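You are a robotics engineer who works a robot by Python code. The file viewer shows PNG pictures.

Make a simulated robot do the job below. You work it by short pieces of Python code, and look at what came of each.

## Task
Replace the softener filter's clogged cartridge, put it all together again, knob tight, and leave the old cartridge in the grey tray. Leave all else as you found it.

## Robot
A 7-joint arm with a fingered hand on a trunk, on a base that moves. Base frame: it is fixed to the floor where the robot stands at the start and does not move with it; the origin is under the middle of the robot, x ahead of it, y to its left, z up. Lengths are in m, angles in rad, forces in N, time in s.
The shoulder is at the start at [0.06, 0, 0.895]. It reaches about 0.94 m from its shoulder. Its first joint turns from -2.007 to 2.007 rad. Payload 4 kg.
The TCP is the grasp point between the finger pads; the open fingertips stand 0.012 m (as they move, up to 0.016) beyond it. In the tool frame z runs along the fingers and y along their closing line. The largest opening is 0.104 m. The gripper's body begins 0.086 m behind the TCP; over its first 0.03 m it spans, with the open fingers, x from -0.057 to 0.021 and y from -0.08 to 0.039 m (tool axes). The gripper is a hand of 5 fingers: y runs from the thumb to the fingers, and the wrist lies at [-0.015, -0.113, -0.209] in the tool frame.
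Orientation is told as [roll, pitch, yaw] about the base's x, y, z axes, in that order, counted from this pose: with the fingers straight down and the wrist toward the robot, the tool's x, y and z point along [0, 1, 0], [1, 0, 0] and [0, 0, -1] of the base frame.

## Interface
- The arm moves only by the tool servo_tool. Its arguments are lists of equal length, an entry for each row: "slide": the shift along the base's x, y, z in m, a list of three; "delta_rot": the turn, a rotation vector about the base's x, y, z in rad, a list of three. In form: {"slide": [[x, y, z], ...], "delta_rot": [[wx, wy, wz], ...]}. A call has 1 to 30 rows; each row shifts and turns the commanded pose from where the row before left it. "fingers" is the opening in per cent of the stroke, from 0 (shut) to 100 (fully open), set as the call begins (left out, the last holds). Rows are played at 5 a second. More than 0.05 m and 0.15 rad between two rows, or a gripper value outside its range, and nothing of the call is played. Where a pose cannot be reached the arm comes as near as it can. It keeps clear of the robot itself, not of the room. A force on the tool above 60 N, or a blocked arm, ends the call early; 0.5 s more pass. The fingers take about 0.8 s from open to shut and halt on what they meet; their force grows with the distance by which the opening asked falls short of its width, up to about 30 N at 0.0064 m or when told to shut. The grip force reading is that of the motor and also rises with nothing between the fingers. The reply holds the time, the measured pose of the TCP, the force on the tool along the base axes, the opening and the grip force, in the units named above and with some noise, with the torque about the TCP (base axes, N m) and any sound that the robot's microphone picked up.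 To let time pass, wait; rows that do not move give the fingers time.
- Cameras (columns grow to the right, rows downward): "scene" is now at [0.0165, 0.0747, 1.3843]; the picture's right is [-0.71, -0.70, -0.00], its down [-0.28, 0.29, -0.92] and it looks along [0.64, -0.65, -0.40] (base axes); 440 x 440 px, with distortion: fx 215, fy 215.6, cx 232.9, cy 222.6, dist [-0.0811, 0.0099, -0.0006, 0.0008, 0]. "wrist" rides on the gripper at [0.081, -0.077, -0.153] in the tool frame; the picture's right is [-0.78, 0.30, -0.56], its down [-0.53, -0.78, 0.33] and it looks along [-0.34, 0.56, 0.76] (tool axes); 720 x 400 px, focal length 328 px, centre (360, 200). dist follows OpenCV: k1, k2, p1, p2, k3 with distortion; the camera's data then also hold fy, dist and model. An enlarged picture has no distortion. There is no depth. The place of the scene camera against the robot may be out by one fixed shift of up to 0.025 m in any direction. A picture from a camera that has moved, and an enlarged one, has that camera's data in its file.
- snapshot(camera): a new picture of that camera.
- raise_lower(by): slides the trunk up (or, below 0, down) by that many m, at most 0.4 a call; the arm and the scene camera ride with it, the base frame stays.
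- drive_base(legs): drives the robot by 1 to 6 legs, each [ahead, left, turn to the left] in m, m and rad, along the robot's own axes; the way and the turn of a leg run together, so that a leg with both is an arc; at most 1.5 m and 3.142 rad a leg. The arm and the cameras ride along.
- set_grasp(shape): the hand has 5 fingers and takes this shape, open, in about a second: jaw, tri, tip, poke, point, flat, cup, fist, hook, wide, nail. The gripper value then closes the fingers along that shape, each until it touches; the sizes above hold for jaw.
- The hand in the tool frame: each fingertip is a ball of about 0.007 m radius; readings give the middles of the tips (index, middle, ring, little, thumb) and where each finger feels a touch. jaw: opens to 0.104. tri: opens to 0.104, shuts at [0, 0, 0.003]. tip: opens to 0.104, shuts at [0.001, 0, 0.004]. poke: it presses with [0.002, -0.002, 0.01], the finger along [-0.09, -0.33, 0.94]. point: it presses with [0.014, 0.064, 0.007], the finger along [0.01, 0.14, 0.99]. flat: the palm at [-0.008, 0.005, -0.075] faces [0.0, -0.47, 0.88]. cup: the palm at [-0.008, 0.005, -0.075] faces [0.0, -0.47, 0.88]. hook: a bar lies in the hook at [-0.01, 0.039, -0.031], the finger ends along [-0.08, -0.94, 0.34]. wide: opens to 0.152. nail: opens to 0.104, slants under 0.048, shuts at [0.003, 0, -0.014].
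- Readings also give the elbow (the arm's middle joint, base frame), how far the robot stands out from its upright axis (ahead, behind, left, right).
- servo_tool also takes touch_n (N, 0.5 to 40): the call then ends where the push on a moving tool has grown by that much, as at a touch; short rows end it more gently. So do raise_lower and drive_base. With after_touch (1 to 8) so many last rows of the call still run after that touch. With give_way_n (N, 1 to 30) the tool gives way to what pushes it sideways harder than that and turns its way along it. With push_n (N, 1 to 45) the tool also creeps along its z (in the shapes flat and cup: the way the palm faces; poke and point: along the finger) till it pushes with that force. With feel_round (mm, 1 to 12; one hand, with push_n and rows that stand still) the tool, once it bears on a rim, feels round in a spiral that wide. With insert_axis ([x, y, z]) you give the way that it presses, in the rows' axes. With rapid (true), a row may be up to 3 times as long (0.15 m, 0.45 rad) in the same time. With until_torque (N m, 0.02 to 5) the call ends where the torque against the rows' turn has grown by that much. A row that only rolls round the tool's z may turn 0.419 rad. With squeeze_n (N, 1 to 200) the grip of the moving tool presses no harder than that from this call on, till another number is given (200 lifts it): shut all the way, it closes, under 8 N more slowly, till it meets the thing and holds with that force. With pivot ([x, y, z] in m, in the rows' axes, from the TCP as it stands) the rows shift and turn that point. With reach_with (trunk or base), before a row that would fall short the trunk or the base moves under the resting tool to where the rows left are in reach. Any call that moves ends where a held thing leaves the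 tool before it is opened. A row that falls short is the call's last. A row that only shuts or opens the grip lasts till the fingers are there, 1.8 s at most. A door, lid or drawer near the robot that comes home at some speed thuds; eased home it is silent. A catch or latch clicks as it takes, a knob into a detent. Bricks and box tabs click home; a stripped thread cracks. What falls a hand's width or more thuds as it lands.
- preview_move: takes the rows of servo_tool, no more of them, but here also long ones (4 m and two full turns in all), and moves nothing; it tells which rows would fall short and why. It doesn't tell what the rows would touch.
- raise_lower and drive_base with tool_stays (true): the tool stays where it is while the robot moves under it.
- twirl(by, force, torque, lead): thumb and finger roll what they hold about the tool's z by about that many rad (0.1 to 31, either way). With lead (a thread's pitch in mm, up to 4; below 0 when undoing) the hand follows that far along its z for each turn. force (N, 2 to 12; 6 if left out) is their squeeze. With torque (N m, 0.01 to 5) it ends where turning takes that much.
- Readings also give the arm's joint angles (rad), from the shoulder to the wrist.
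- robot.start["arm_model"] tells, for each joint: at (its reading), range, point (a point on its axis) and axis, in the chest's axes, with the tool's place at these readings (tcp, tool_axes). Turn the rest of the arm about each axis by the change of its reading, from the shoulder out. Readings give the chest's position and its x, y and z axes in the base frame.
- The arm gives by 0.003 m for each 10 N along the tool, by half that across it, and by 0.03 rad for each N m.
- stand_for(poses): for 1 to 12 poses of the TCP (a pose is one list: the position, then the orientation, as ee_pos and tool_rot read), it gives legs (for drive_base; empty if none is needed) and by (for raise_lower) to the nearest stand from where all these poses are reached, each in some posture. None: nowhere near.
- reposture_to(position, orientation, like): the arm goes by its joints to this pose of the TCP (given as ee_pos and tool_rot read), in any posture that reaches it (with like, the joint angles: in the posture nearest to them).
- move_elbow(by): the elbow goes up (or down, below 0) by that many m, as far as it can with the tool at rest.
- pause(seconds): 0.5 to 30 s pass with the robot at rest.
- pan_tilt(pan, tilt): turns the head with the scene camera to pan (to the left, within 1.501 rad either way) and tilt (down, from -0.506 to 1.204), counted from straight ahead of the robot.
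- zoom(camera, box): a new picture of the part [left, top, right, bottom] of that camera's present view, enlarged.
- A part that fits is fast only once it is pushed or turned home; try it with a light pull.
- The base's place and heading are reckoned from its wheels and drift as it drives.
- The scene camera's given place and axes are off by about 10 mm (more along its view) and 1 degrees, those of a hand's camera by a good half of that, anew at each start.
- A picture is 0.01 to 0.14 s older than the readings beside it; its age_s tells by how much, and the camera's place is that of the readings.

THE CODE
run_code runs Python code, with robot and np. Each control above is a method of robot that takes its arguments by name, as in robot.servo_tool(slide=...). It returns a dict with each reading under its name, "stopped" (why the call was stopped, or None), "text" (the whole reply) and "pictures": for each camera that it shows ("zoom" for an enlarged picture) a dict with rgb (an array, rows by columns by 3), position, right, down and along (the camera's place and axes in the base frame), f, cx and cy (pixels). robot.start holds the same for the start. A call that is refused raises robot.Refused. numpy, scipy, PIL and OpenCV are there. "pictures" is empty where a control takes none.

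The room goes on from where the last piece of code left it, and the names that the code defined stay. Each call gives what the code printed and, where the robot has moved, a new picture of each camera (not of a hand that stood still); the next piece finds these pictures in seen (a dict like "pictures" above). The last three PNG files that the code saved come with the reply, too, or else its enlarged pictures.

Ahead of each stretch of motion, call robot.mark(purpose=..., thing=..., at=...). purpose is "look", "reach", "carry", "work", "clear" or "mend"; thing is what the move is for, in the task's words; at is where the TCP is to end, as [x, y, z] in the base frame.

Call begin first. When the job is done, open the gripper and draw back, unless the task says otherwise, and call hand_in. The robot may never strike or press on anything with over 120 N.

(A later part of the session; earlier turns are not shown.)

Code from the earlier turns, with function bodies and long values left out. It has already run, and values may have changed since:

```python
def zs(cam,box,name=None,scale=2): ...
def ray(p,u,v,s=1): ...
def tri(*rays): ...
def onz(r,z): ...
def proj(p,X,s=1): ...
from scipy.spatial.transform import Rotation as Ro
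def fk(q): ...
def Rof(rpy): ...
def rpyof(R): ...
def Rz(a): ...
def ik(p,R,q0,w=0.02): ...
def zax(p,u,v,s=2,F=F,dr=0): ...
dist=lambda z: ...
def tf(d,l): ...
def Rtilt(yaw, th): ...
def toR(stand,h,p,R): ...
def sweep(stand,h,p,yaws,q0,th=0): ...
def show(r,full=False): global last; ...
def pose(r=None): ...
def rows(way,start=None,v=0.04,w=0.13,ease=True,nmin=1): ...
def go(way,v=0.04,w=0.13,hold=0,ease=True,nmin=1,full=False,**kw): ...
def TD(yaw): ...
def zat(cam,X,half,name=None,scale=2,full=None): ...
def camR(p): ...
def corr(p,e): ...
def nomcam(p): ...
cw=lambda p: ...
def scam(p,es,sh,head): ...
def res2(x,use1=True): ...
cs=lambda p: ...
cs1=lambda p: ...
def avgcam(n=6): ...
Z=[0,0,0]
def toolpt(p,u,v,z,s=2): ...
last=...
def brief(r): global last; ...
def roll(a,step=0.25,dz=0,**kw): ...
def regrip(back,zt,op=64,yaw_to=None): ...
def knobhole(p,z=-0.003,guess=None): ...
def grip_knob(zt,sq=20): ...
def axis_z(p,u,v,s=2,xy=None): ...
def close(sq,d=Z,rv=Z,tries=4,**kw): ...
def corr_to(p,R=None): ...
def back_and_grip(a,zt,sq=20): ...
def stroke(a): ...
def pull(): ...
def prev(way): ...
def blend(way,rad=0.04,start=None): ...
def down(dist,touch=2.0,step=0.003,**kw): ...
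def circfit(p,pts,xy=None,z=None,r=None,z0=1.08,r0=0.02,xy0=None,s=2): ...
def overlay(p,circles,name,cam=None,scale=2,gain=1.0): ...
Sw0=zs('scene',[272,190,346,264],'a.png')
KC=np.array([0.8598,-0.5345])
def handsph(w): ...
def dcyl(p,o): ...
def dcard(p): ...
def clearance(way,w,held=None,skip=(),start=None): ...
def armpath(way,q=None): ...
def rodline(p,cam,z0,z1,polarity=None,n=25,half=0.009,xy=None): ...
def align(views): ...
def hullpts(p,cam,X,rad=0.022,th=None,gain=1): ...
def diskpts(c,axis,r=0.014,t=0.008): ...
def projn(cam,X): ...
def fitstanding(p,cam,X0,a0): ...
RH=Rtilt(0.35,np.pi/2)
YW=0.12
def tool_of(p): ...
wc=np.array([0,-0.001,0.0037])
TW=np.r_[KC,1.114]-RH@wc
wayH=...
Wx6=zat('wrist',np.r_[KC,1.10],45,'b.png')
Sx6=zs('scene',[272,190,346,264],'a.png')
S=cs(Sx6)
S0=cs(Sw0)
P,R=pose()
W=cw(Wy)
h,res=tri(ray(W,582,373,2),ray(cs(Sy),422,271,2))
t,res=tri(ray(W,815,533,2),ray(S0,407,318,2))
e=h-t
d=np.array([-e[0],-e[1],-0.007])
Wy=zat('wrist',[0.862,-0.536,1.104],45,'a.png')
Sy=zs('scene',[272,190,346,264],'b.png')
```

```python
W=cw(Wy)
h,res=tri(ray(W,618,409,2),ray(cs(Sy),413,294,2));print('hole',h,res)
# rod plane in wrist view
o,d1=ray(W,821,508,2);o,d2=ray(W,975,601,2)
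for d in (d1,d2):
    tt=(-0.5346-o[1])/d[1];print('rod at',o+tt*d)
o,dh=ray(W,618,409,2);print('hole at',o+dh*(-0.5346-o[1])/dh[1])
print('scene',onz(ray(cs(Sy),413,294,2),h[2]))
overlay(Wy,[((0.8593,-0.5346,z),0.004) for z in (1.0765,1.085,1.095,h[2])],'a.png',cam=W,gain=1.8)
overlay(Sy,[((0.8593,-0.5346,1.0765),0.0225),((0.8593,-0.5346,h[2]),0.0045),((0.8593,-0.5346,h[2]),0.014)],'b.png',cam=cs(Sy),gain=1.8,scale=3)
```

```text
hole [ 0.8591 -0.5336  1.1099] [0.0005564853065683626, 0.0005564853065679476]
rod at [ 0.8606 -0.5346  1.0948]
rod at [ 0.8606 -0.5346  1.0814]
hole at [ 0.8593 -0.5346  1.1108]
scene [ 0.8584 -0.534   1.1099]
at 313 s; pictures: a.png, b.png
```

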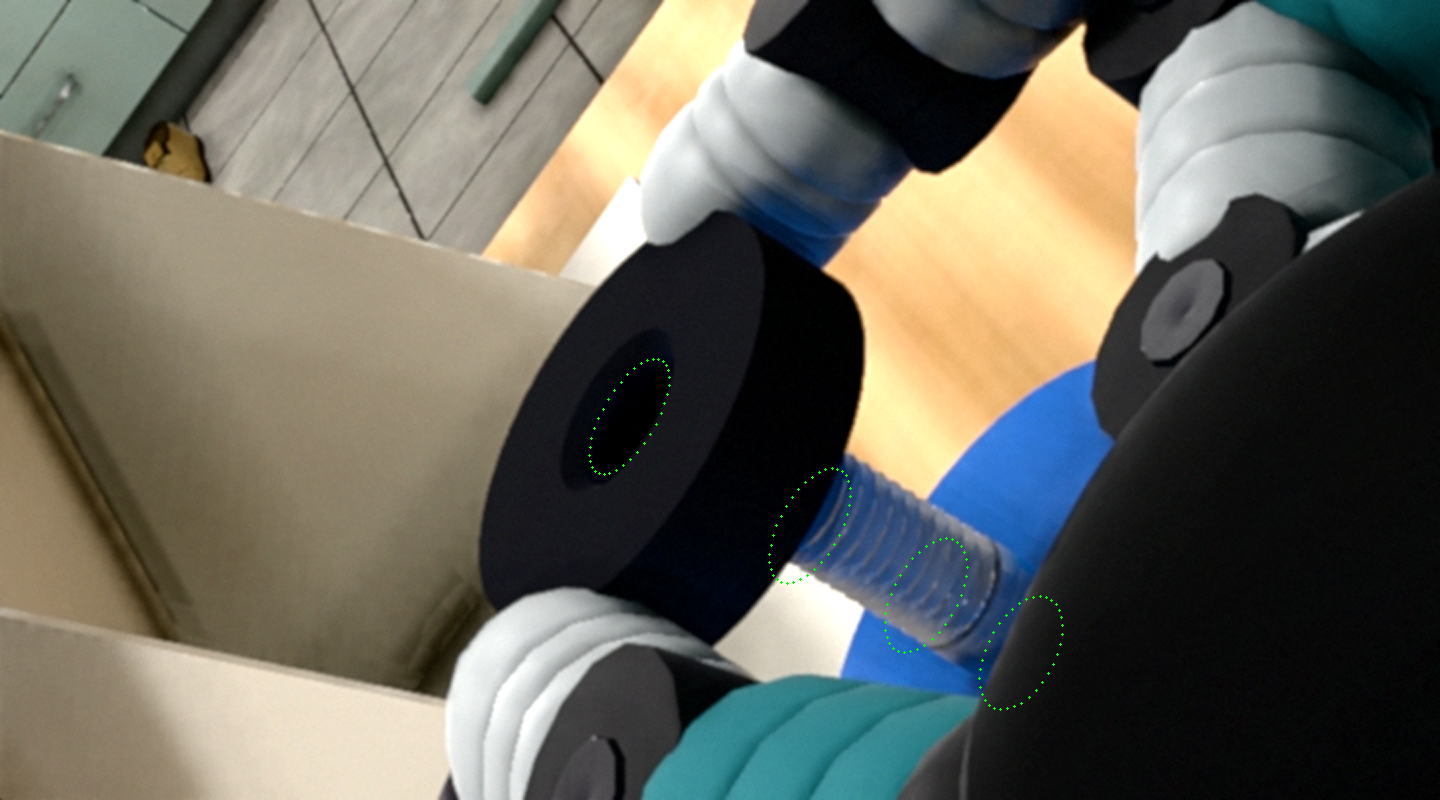

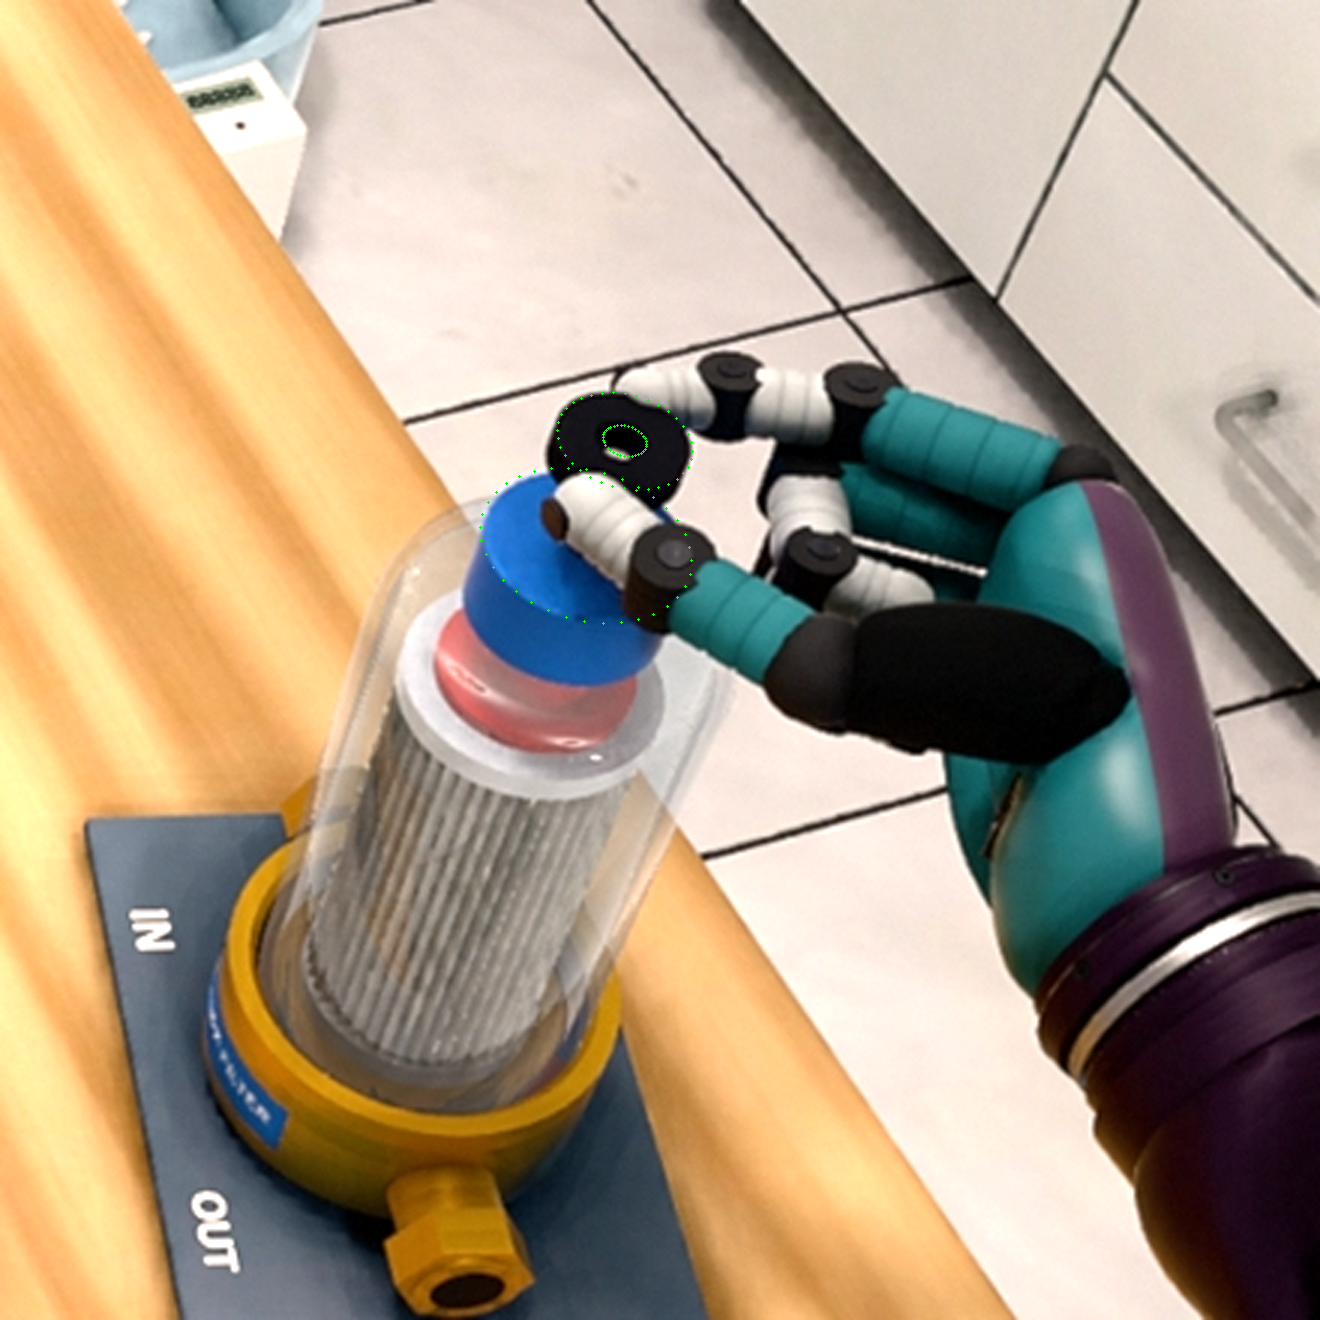

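```python
sl=[[0.001,-0.0003,-0.001]]+[[0,0,-0.002]]*3+[[0,0,-0.003]]*7
r=brief(robot.servo_tool(slide=sl,delta_rot=[Z]*len(sl),touch_n=2.0))
Wy=zat('wrist',[0.862,-0.536,r['ee_pos'][2]],45,'a.png');Sy=zs('scene',[272,190,346,264],'b.png')
```

```text
316.4 [0.8619, -0.54, 1.0847] [1.565, 0.004, 0.347] F [0.0, -0.1, 1.2] None T [-0.02, 0.01, -0.01] op 0.0216 7.8 stopped in row 11: the force on the tool changed by as much as was asked; the commanded pose now lies on the row's line, as far along as the tool got {'stopped in row 11': "the force on the tool changed by as much as was asked; the commanded pose now lies on the row's line, as far along as the tool got"}
at 316 s; pictures: scene, wrist, a.png, b.png
```

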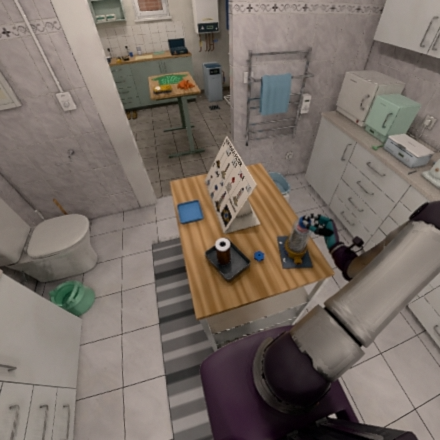

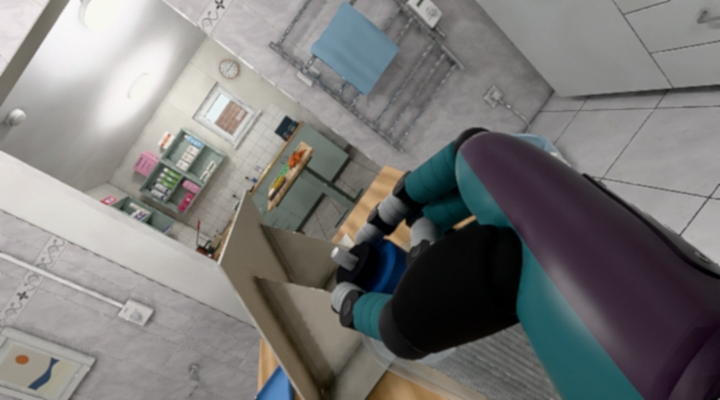

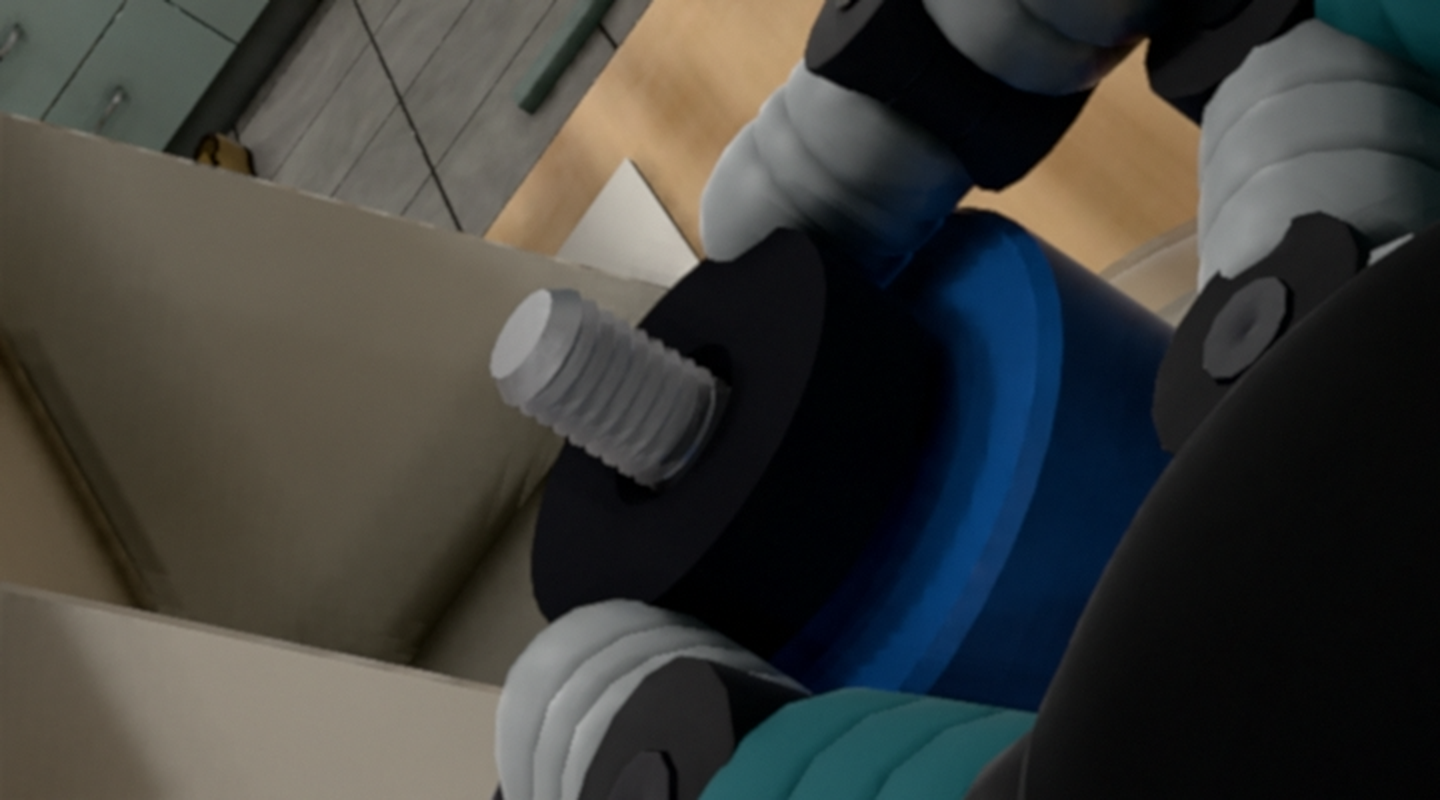

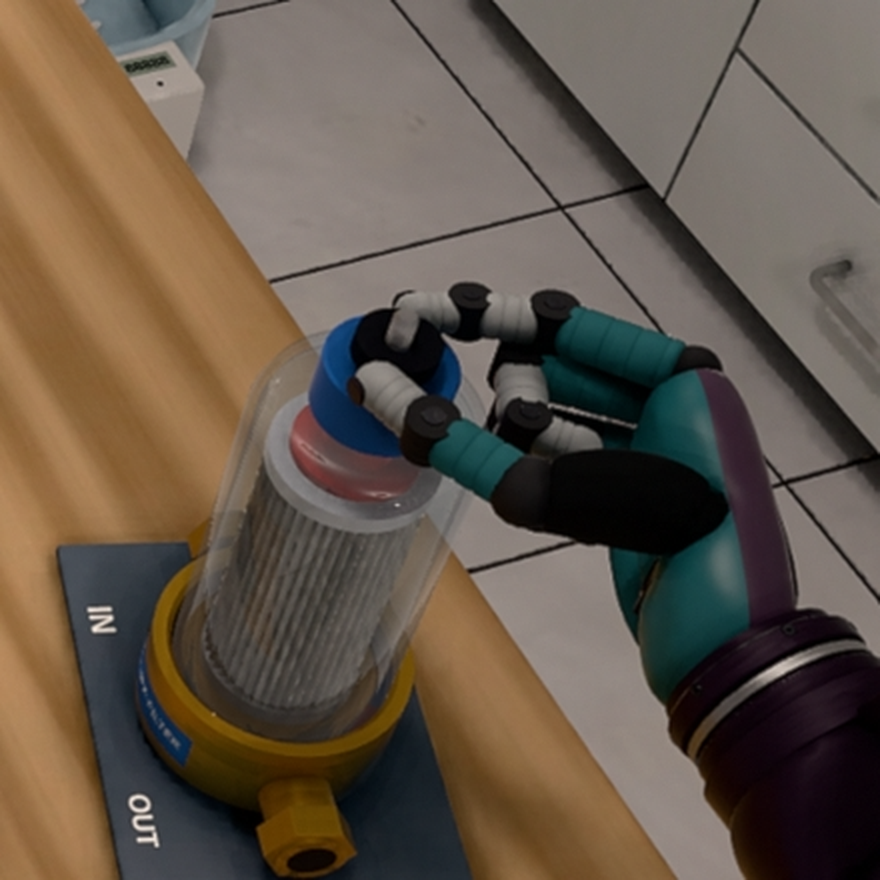

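```python
P,R=pose()
KP=np.array([0.7124,-0.4636,0.8822]);YK=1.3
def mixR(A,B,t): return Ro.from_rotvec(t*Ro.from_matrix(B@A.T).as_rotvec()).as_matrix()@A
RK=TD(YK)
way1=blend([(P+[0,0,0.045],R),((0.83,-0.52,1.175),mixR(R,RK,0.4)),((0.74,-0.475,1.16),RK),((KP[0],KP[1],1.06),RK)],rad=0.03)
clearance(way1,0.045);prev(way1[::3]+[way1[-1]])
way2=[((KP[0],KP[1],0.93),RK),(KP,RK)]
clearance(way2,0.104,start=(np.array(way1[-1][0]),RK),skip=('knob',))
for q,e,w in armpath(way1+way2)[::3]: print(q,e,w)
```

```text
{'rod': (0.015, 10, 0.02), 'base': (0.123, 16, 0.0), 'knob': (0.161, 10, 0.98), 'oldtray': (0.117, 0, 0.98), 'filter': (0.014, 15, 0.0), 'collar': (0.0, 5, 0.0), 'card': (0.124, 7, 0.98), 'table': (0.169, 23, 0.0)}
every row is in reach

{'rod': (0.099, 20, 0.39), 'base': (0.039, 16, 0.96), 'oldtray': (0.094, 3, 0.7), 'filter': (0.062, 20, 0.61), 'collar': (0.081, 20, 0.52), 'card': (0.099, 7, 0.26), 'table': (0.009, 10, 0.96)}
[ 1.2607  0.9688  0.1989  1.8803  1.8669  1.2962 -1.3689] [ 0.7291 -0.8371  1.4436] [ 0.8289 -0.7751  1.114 ]
[ 1.1677  0.7211  0.1336  1.8826  1.6664  1.1533 -1.3987] [ 0.6716 -0.8134  1.5083] [ 0.8461 -0.7596  1.2098]
[ 1.0388  0.5319  0.097   1.8882  1.4533  0.9791 -1.4411] [ 0.6154 -0.7935  1.5471] [ 0.8356 -0.7201  1.2852]
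[ 0.8623  0.3798  0.0936  1.9273  1.2196  0.7421 -1.4535] [ 0.5624 -0.7801  1.5705] [ 0.7931 -0.6608  1.3361]
[ 0.5932  0.2975  0.0741  1.9827  0.8701  0.4551 -1.3082] [ 0.5239 -0.7654  1.5801] [ 0.7241 -0.5906  1.3525]
[ 0.669   0.553   0.2557  2.0699  1.683   0.1977 -2.1962] [ 0.5974 -0.7292  1.5433] [ 0.6972 -0.5764  1.2447]
[ 0.3746  0.882  -0.0842  2.0109  2.3157  0.4863 -2.7568] [ 0.6199 -0.6233  1.4679] [ 0.6965 -0.5768  1.1296]
at 316 s; pictures: scene, wrist
```

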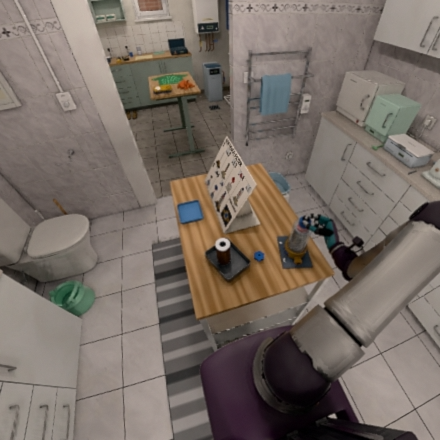

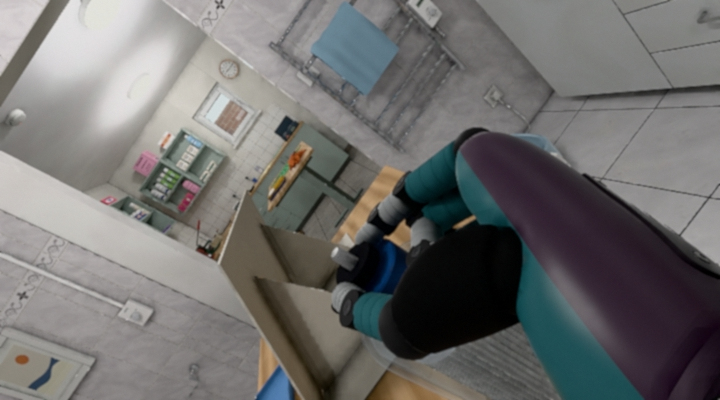

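```python
prev(way1[::3]+[way1[-1]]+way2)
robot.mark(purpose="clear",thing="black washer",at=[float(P[0]),float(P[1]),1.13])
r=robot.servo_tool(slide=[Z,Z,[0,0,0.001]],delta_rot=[Z]*3,fingers=42)
brief(r)
P,R=pose()
robot.mark(purpose="reach",thing="knob",at=KP.tolist())
way1=blend([(P+[0,0,0.045],R),((0.83,-0.52,1.175),mixR(R,RK,0.4)),((0.74,-0.475,1.16),RK),((KP[0],KP[1],1.02),RK)],rad=0.03)
r=go(way1,v=0.035,w=0.12)
Sy=zs('scene',[272,190,346,264],'b.png')
```

```text
every row is in reach

318.1 [0.862, -0.5391, 1.0832] [1.565, 0.004, 0.347] F [0.0, -0.4, 0.0] None T [0.01, -0.02, 0.01] op 0.046 0.1 None {}
{'clock': 323.9, 'ee_pos': [0.7137, -0.4641, 1.022], 'tool_rot': [0.002, 0.001, 1.301], 'wrist_force': [1.0, 0.8, -0.8], 'torque': [0.02, 0.01, -0.01], 'opening': 0.046, 'grip_force': 0.1} STOP: None
    joints allow a turn about the tool's z of : [6.283, 0.0]
at 324 s; pictures: scene, wrist, b.png
```

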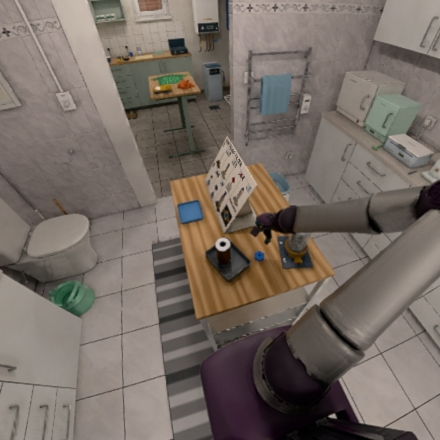

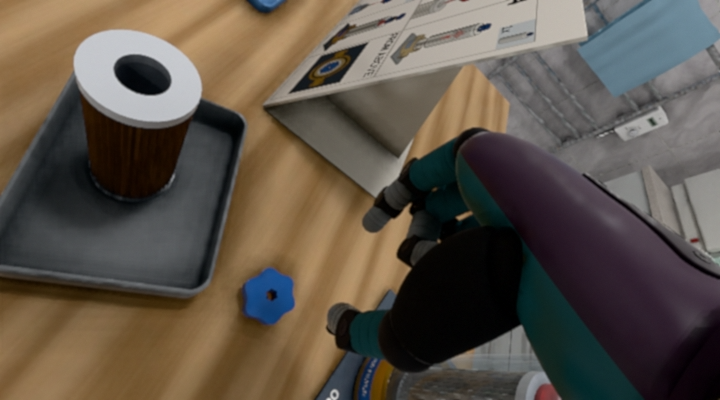

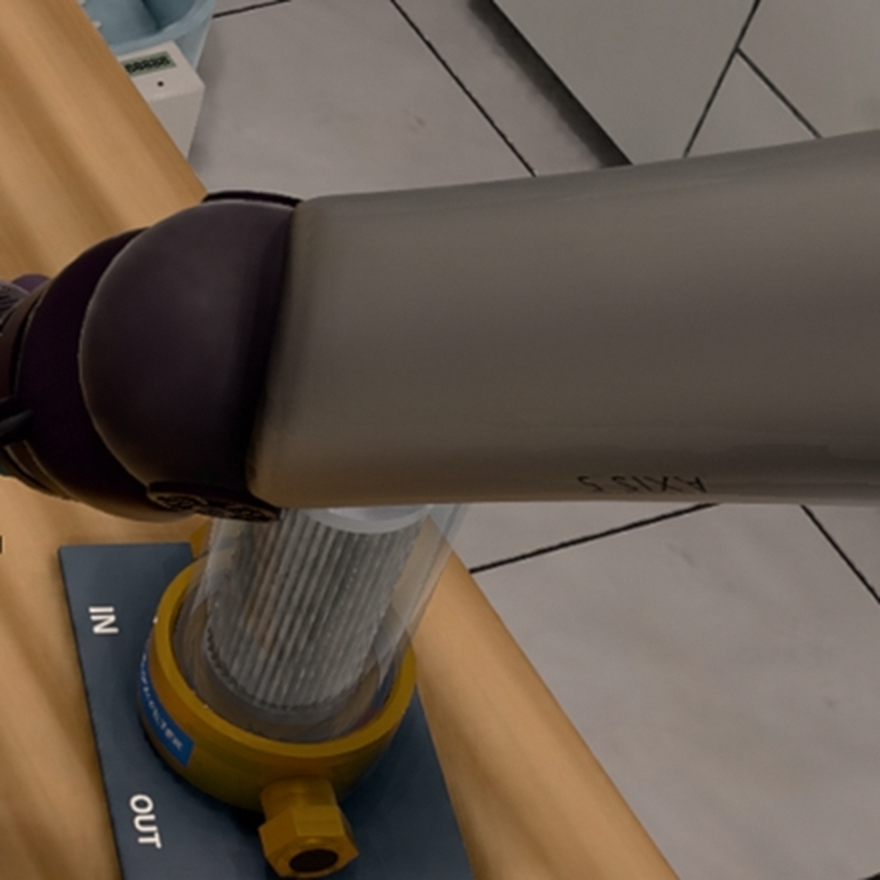

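```python
print(last['text'])
print(robot.start['arm_model'])
for q,e,w in armpath(way2): print(q,e,w)
```

```text
clock: 323.9
ee_pos: [0.7137, -0.4641, 1.022]
tool_rot: [0.002, 0.001, 1.301]
wrist_force: [1.0, 0.8, -0.8]
torque: [0.02, 0.01, -0.01]
opening: 0.046
grip_force: 0.1
shape: tip
fingertips: [[0.0, 0.0291, 0.0042], [-0.0088, -0.0029, -0.047], [-0.0254, -0.0076, -0.0551], [-0.0358, -0.0078, -0.0616], [-0.0003, -0.0298, 0.0031]]
joint angles: [1.232, 0.857, 0.955, 2.072, 1.286, -0.251, -2.1]
elbow: [0.699, -0.8258, 1.4732]
joints allow a turn about the tool's z of: [6.283, 0.0]
trunk travel left (down, up): [-0.823, 0.167]
robot x, y, heading: [0.4134, -0.882, 1.221]
stands out: [0.546, 0.276, 0.276, 0.337]
chest position: [0.4194, -0.8797, 1.2482]
chest axes: [[0.3455, 0.9384, -0.002], [-0.9384, 0.3455, 0.0055], [0.0059, 0.0, 1.0]]
head pan, tilt: [-0.298, 0.848]
{'at': [0.8423, 0.30351, -0.56688, 0.91333, 0.80372, 1.75109, -1.13394], 'range': [[-1.95477, 1.95477], [-0.31416, 2.70526], [-2.56563, 2.56563], [0.03491, 2.6529], [-2.86234, 2.86234], [-2.00713, 2.00713], [-3.00197, 3.00197]], 'point': [[0.0679, -0.0079, -0.1021], [0.0689, -0.0089, -0.0021], [0.0908, -0.0334, 0.0977], [0.1418, -0.0904, 0.3304], [0.1678, -0.191, 0.3721], [0.2232, -0.4048, 0.4607], [0.2643, -0.4037, 0.4041]], 'axis': [[-0.0099, 0.01, -0.9999], [0.7462, 0.6657, -0.0007], [0.2084, -0.2326, 0.95], [0.969, 0.1808, -0.1683], [0.2324, -0.8985, 0.3724], [0.733, 0.4134, 0.5402], [0.5874, 0.016, -0.8092]], 'slides': [False, False, False, False, False, False, False], 'tcp': [0.3328, -0.3857, 0.2498], 'tool_axes': [[-0.0009, 0.9998, 0.0192], [0.9998, 0.0012, -0.018], [-0.018, 0.0192, -0.9997]]}
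[ 1.2547  1.0204  0.9818  2.0585  1.0842 -0.3491 -2.0087] [ 0.739  -0.8357  1.4284] [ 0.6977 -0.5771  1.1964]
[ 1.2641  1.1659  0.9804  2.0385  0.9253 -0.4231 -1.9609] [ 0.7622 -0.8395  1.3833] [ 0.697  -0.5769  1.1614]
[ 1.2672  1.2941  0.9628  2.0071  0.7992 -0.4715 -1.9377] [ 0.7771 -0.8412  1.341 ] [ 0.6965 -0.5768  1.1264]
[ 1.2687  1.4101  0.9384  1.9646  0.6936 -0.4996 -1.9281] [ 0.7859 -0.8421  1.3014] [ 0.6965 -0.5768  1.0915]
at 324 s; pictures: none, as the robot has not moved
```

```python
Wk=zat('wrist',[0.7124,-0.4636,0.8855],34,'a.png')
RODP=np.array([0.8603,-0.5343,1.125])
def rollway(p,y0,y1,st=0.5):
    n=int(np.ceil(abs(y1-y0)/st));return [(p,TD(y0+(y1-y0)*(i+1)/n)) for i in range(n)]
base=[(KP,RK),((KP[0],KP[1],1.13),RK),((0.80,-0.505,1.16),TD(1.7)),(RODP,TD(1.9))]
prev(base+rollway(RODP,1.9,3.2))
prev(base+rollway(RODP,1.9,-1.8))
prev(base+rollway(RODP,1.9,3.2)+rollway(RODP,3.2,-1.8))
for q,e,w in armpath(base+rollway(RODP,1.9,3.2)+rollway(RODP,3.2,-1.8))[::3]: print(q,e,w)
```

```text
every row is in reach

every row is in reach

every row is in reach

[ 1.2568  1.0402  0.9827  2.056   1.0631 -0.3593 -2.0026] [ 0.7425 -0.8365  1.4225] [ 0.6979 -0.5771  1.1919]
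[ 1.2688  1.3524  0.9523  1.9879  0.7467 -0.488  -1.9335] [ 0.7821 -0.842   1.3212] [ 0.6965 -0.5769  1.1095]
[ 1.264   0.9093  1.0065  2.0714  1.2849 -0.3064 -2.129 ] [ 0.7168 -0.8375  1.4604] [ 0.6963 -0.5769  1.2278]
[ 1.5254  0.8954  1.4534  2.0164  1.9147 -0.5931 -2.7447] [ 0.7014 -0.9075  1.4642] [ 0.7053 -0.58    1.3412]
[ 1.5434  1.5392  1.9083  1.9318  1.571  -1.2595 -3.002 ] [ 0.7726 -0.9365  1.2564] [ 0.7501 -0.6033  1.361 ]
[ 1.1962  0.7933  0.5894  1.379   0.2607  1.1346 -1.7746] [ 0.6902 -0.8195  1.4909] [ 0.9332 -0.6224  1.3342]
[ 1.1155  0.9149  0.618   1.1692  0.1061  1.4478 -2.0176] [ 0.7167 -0.7965  1.4588] [ 0.964  -0.5825  1.3342]
[ 1.0109  1.008   0.6369  0.995  -0.064   1.7168 -2.2979] [ 0.7304 -0.7639  1.4321] [ 0.9746 -0.5333  1.3342]
[ 1.03    0.9932  0.6321  1.0225 -0.029   1.672  -2.2428] [ 0.7287 -0.77    1.4365] [ 0.9744 -0.5427  1.3342]
[ 1.1293  0.8921  0.6059  1.2065  0.1414  1.3925 -1.9739] [ 0.7121 -0.8007  1.4651] [ 0.9597 -0.5909  1.3342]
[ 1.1987  0.7655  0.5699  1.4188  0.2994  1.0761 -1.738 ] [ 0.6833 -0.8203  1.4978] [ 0.9257 -0.6281  1.3342]
[ 1.2102  0.6306  0.5203  1.6245  0.4454  0.7496 -1.4963] [ 0.6472 -0.8235  1.5281] [ 0.8791 -0.6471  1.3342]
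[ 1.1072  0.5024  0.41    1.7918  0.5407  0.4405 -1.1728] [ 0.6083 -0.8065  1.5522] [ 0.8288 -0.6443  1.3342]
[ 0.686   0.4083  0.0041  1.8893  0.4786  0.2309 -0.6109] [ 0.5604 -0.7548  1.5667] [ 0.7846 -0.6202  1.3341]
[-0.0445  0.5136 -0.7484  1.8933  0.3679  0.2605  0.0936] [ 0.4925 -0.6616  1.5503] [ 0.7552 -0.5793  1.3342]
[-0.3617  0.7858 -1.1353  1.8031  0.4002  0.5158  0.6197] [ 0.4379 -0.578   1.4929] [ 0.746  -0.5297  1.3342]
[-0.3967  1.0059 -1.2767  1.6406  0.4283  0.8734  1.0454] [ 0.427  -0.5303  1.4328] [ 0.7591 -0.4811  1.3342]
[-0.3123  1.1402 -1.3249  1.4371  0.4585  1.247   1.4114] [ 0.4527 -0.5078  1.3916] [ 0.7918 -0.4427  1.3342]
[-0.173   1.2185 -1.3326  1.2242  0.5219  1.5965  1.7572] [ 0.4986 -0.5022  1.3662] [ 0.8377 -0.4222  1.3342]
at 324 s; pictures: scene, wrist, a.png
```

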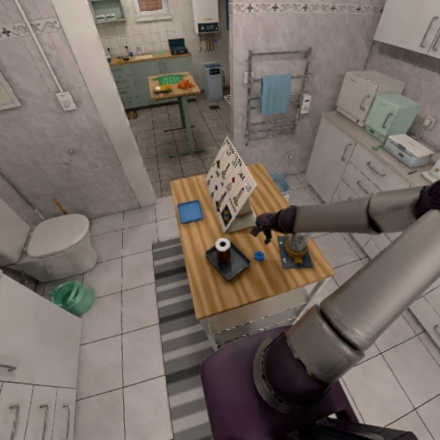

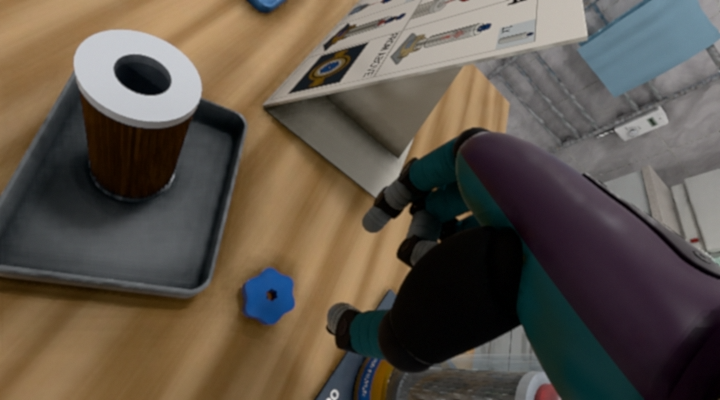

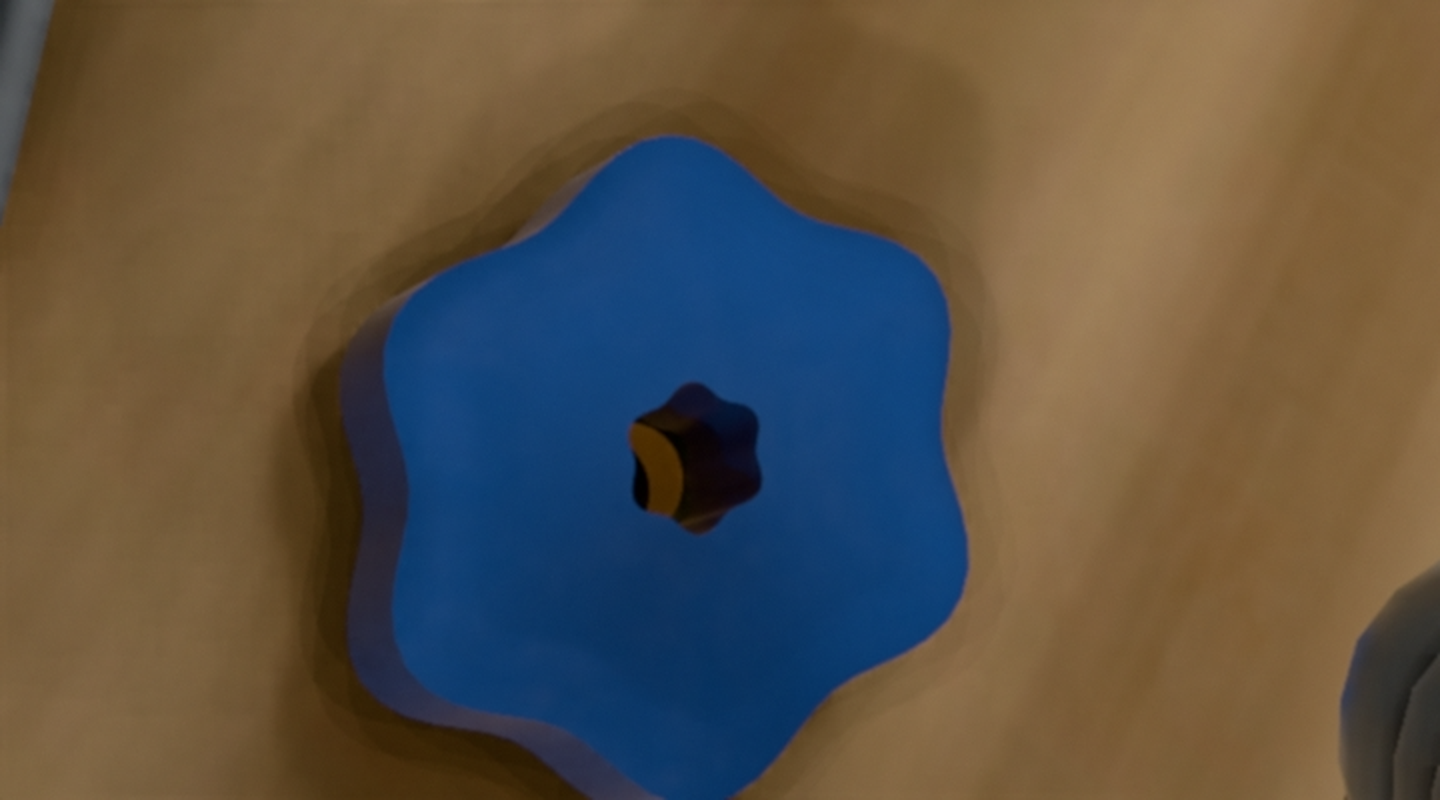

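```python
hk=onz(ray(cw(Wk),696,457,2),0.8855);print('knob hole',hk)
robot.mark(purpose="reach",thing="knob",at=KP.tolist())
r=robot.set_grasp(shape='tri');brief(r)
r=go([((KP[0],KP[1],0.912),RK)],v=0.03,hold=2,fingers=60)
Wk2=zat('wrist',[0.7124,-0.4636,0.8855],60,'a.png');print(last['joint angles'],last['elbow'])
```

```text
knob hole [ 0.7124 -0.4639  0.8855]
324.8 [0.7135, -0.4641, 1.0218] [0.002, 0.001, 1.301] F [0.7, -0.6, -0.1] None T [0.0, 0.01, 0.03] op 0.0991 0.2 None {}
{'clock': 327.3, 'ee_pos': [0.71, -0.4628, 0.911], 'tool_rot': [0.002, 0.001, 1.301], 'wrist_force': [0.1, -0.4, -1.3], 'torque': [-0.03, 0.0, -0.03], 'opening': 0.0617, 'grip_force': 0.1} STOP: None
    mean force : [0.09, -0.14, 0.07]
    joints allow a turn about the tool's z of : [5.76, -3.316]
[1.262, 1.312, 0.949, 2.002, 0.759, -0.473, -1.916] [0.7701, -0.8375, 1.3344]
at 327 s; pictures: scene, wrist, a.png
```

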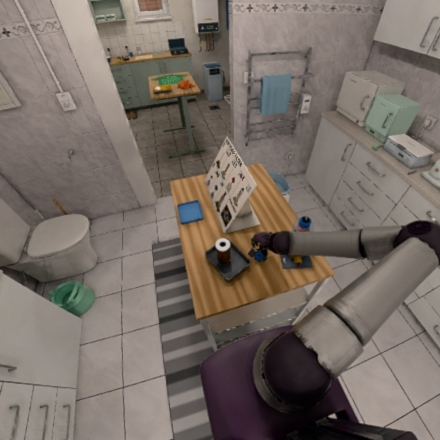

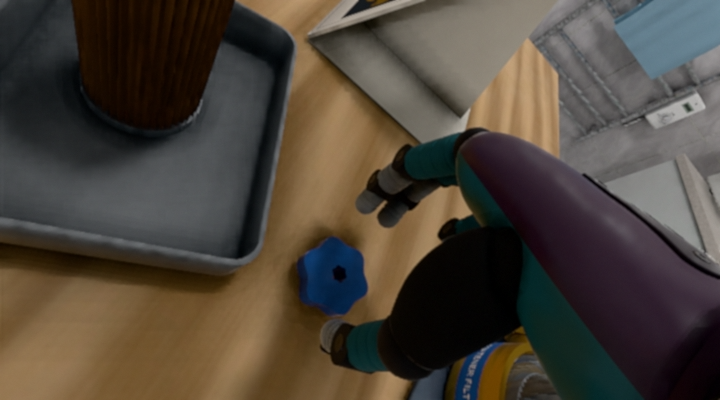

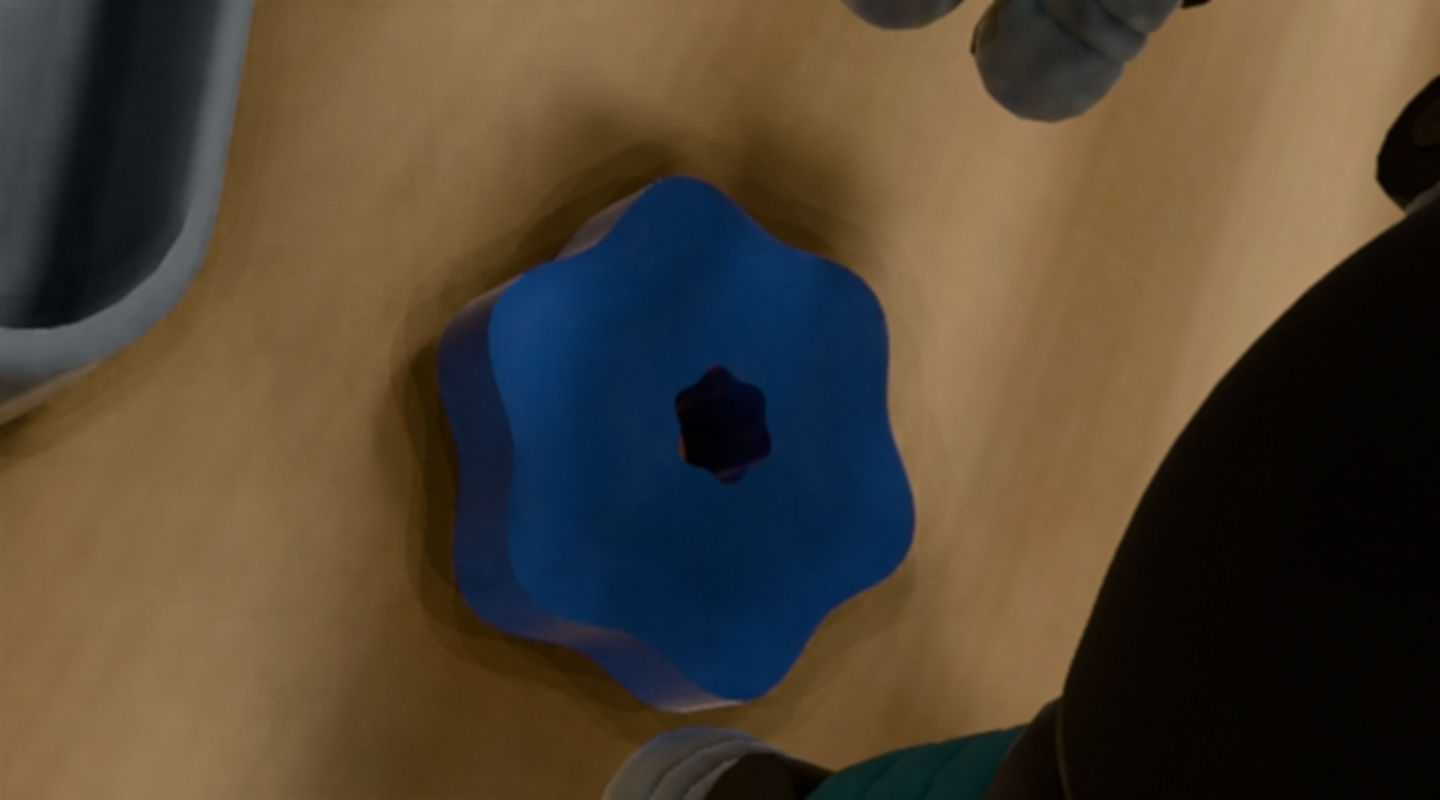

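```python
Sy=zs('scene',[284,200,326,242],'b.png')
P,R=pose()
ht=toolpt(Wk2,722,425,P[2]-0.8855);print('hole in tool',ht,'world',P+R@ht)
d=R@np.array([ht[0]-0.0,ht[1]+0.0012,0]);d[2]=0.8818-P[2];print(d)
sl=[(d*x).tolist() for x in (0.3,0.35,0.25,0.1)]+[Z]
brief(robot.servo_tool(slide=sl,delta_rot=[Z]*5))
r=close(15)
Wk3=zat('wrist',[0.7124,-0.4636,0.8855],60,'a.png')
```

```text
hole in tool [-0.0006 -0.0012  0.0255] world [ 0.7102 -0.4641  0.8855]
[ 0.0006 -0.0001 -0.0292]
328.7 [0.7116, -0.4631, 0.8819] [0.002, 0.001, 1.301] F [0.2, -0.2, 0.1] None T [0.0, 0.02, 0.01] op 0.0617 0.0 None {}
331.0 [0.7116, -0.4631, 0.8819] [0.002, 0.001, 1.301] F [0.6, 0.4, -0.1] [-0.03, 0.01, 0.01] T [0.01, 0.0, 0.01] op 0.0366 15.2 None {}
   touch [[0.0074, 0.0197, 0.0041], [-0.0074, 0.0206, 0.0038], None, None, [-0.0013, -0.0231, 0.0031]] tips [[0.0097, 0.0244, 0.0043], [-0.0083, 0.026, 0.003], [0.0002, -0.0283, 0.0029]]
at 331 s; pictures: scene, wrist, b.png, a.png
```

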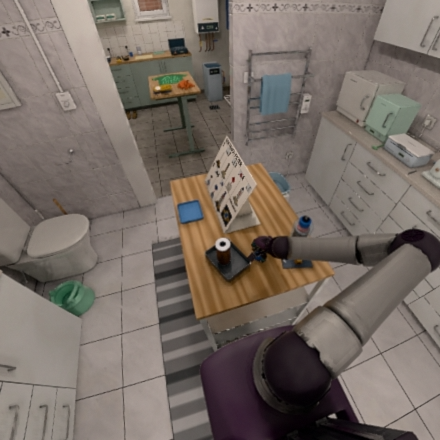

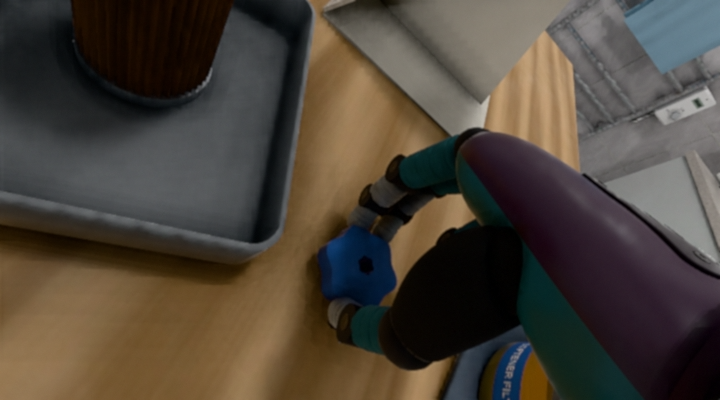

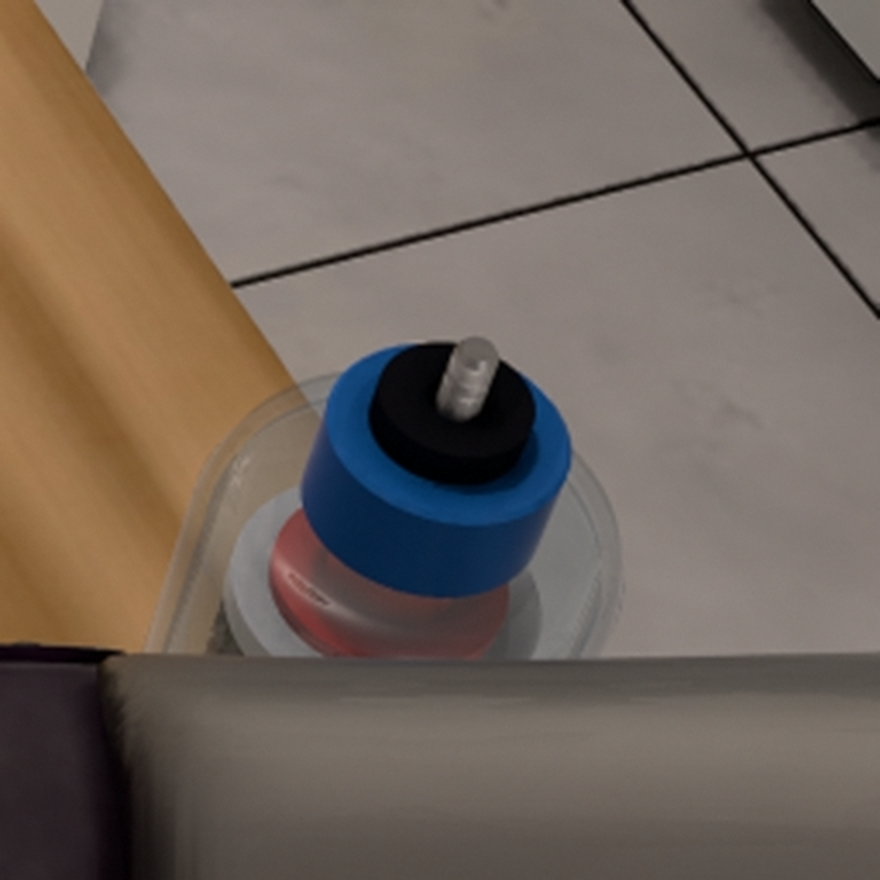

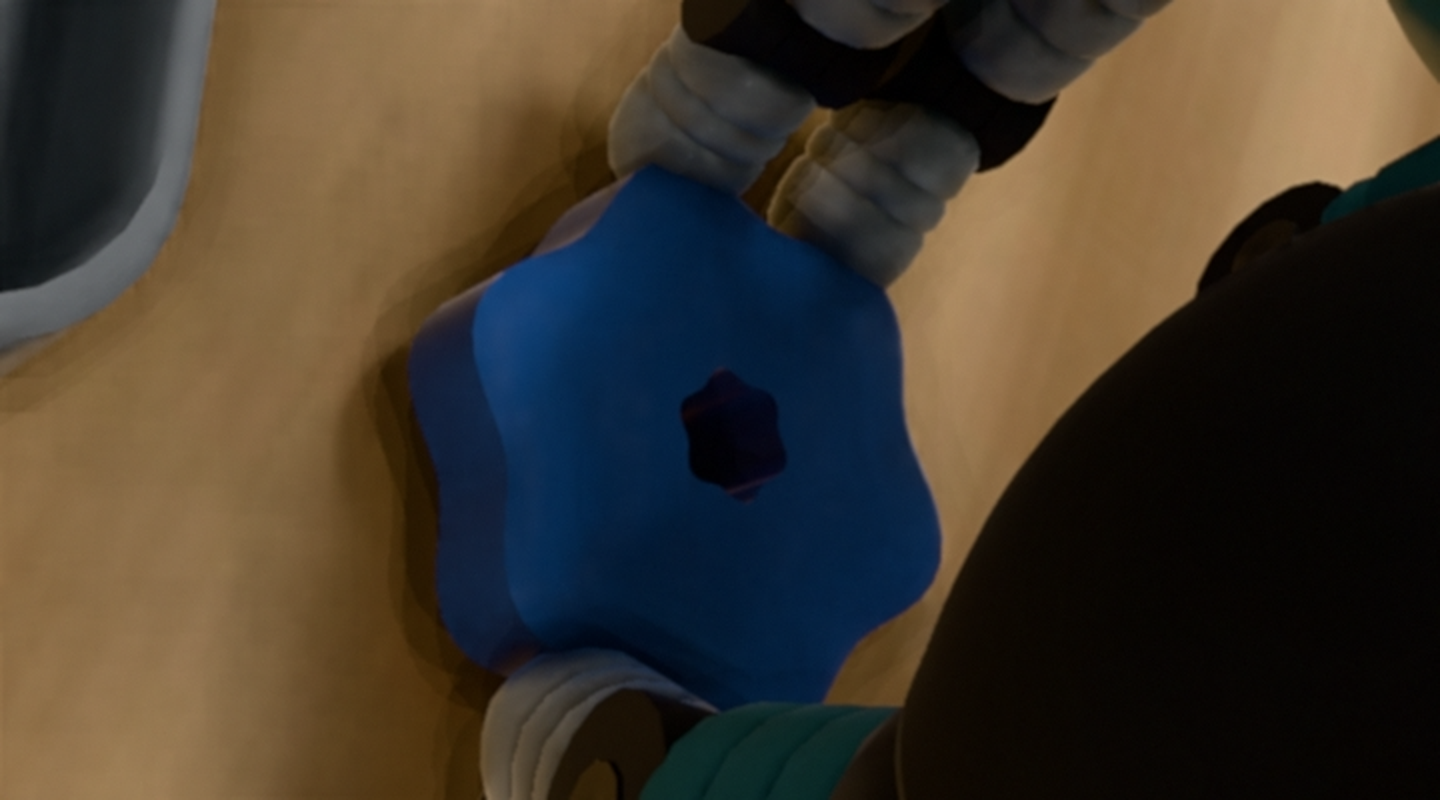

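```python
print('hole in tool',toolpt(Wk3,734,435,-0.0036))
st=(0.4135+0.007,-0.882,1.221)
def fkW(q):
    P,R,pts=fk(q);A=Rz(st[2]);o=np.array([st[0],st[1],0.35])
    return A@P+o,A@R,(A@pts.T).T+o
qs=armpath([((0.7116,-0.4631,1.06),RK)]);qa=qs[-1][0];print(qa,fkW(qa)[0])
TGT=np.array([0.8603,-0.5343,1.15]);RT=TD(2.0)
pp,RR=toR(st,0.35,TGT,RT)
for g in ([1.2,0.63,0.52,1.62,0.45,0.75,-1.5],[0.8,0.5,0.1,1.62,0.6,0.7,-1.4]):
    qb,e=ik(pp,RR,np.array(g),0.05);print('qb',qb,e)
    for t in np.linspace(0,1,9):
        P_,R_,pts=fkW(qa+(qb-qa)*t);print('  ',P_,'tilt',round(float(np.arccos(-R_[2,2])),2),'dist rod',round(float(np.hypot(*(P_[:2]-KC))),3))
```

```text
hole in tool [-0.0004 -0.0018 -0.0036]
[ 1.3434  0.8473  1.1356  2.0711  1.6082 -0.3528 -2.4075] [ 0.7115 -0.4631  1.0599]
qb [ 1.1979  0.7094  0.5581  1.4217  0.3319  1.0909 -1.6929] 0.0007202369717971698
   [ 0.7115 -0.4631  1.0599] tilt 0.0 dist rod 0.165
   [ 0.7515 -0.4313  1.082 ] tilt 0.16 dist rod 0.15
   [ 0.7822 -0.4104  1.1049] tilt 0.29 dist rod 0.146
   [ 0.8037 -0.4007  1.1246] tilt 0.37 dist rod 0.145
   [ 0.8181 -0.4027  1.1384] tilt 0.4 dist rod 0.138
   [ 0.8283 -0.4168  1.1455] tilt 0.38 dist rod 0.122
   [ 0.8374 -0.4437  1.1473] tilt 0.3 dist rod 0.094
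   [ 0.8477 -0.4832  1.1472] tilt 0.17 dist rod 0.053
   [ 0.8603 -0.5343  1.15  ] tilt 0.0 dist rod 0.001
qb [ 0.9796  0.6531  0.2156  1.4218  0.5687  1.1555 -1.8408] 0.0009335748599114198
   [ 0.7115 -0.4631  1.0599] tilt 0.0 dist rod 0.165
   [ 0.7505 -0.4363  1.0712] tilt 0.13 dist rod 0.147
   [ 0.7824 -0.4189  1.0847] tilt 0.24 dist rod 0.139
   [ 0.8066 -0.4112  1.0981] tilt 0.31 dist rod 0.134
   [ 0.8238 -0.4138  1.1097] tilt 0.34 dist rod 0.126
   [ 0.8358 -0.4274  1.119 ] tilt 0.32 dist rod 0.11
   [ 0.8448 -0.4522  1.1269] tilt 0.26 dist rod 0.084
   [ 0.8527 -0.4883  1.136 ] tilt 0.15 dist rod 0.047
   [ 0.8603 -0.5343  1.15  ] tilt 0.0 dist rod 0.001
at 331 s; pictures: none, as the robot has not moved
```

```python
P,R=pose()
TG=np.array([0.8606,-0.5330,1.136])
wayK=blend([((P[0],P[1],1.05),RK),((0.745,-0.478,1.16),RK),((0.84,-0.525,1.16),TD(1.9)),(TG,RT)],rad=0.04)
clearance(wayK,0.04,held=np.array([[0,-0.002,0.005,0.024]]),skip=('knob',))
sl,dr=rows(wayK,v=0.035,w=0.12);print(len(sl))
def pv(extra):
    s=sl+[[0,0,0]]*len(extra);d=dr+[[0,0,a] for a in extra]
    t=robot.preview_move(slide=s,delta_rot=d)['text'];print(t[:600])
pv([]);pv([-1.9,-1.9]);pv([1.2,-2.5,-2.5])
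```

```text
{'rod': (0.008, 25, 0.98), 'base': (0.044, 16, 0.0), 'oldtray': (0.093, 2, 0.0), 'filter': (0.051, 25, 0.98), 'collar': (0.03, 25, 0.98), 'card': (0.122, 7, 0.32), 'table': (0.0, 25, 0.0)}
16
every row is in reach
fingertips at the last pose, as now bent (base frame): [[0.842, -0.515, 1.133], [0.857, -0.507, 1.133], [0.886, -0.529, 1.201], [0.896, -0.524, 1.207], [0.872, -0.559, 1.134]]
every row is in reach
fingertips at the last pose, as now bent (base frame): [[0.864, -0.56, 1.133], [0.847, -0.557, 1.133], [0.838, -0.522, 1.201], [0.827, -0.52, 1.207], [0.867, -0.506, 1.134]]
every row is in reach
fingertips at the last pose, as now bent (base frame): [[0.864, -0.56, 1.133], [0.847, -0.557, 1.133], [0.838, -0.522, 1.201], [0.827, -0.52, 1.207], [0.867, -0.506, 1.134]]
at 331 s; pictures: scene, wrist
```

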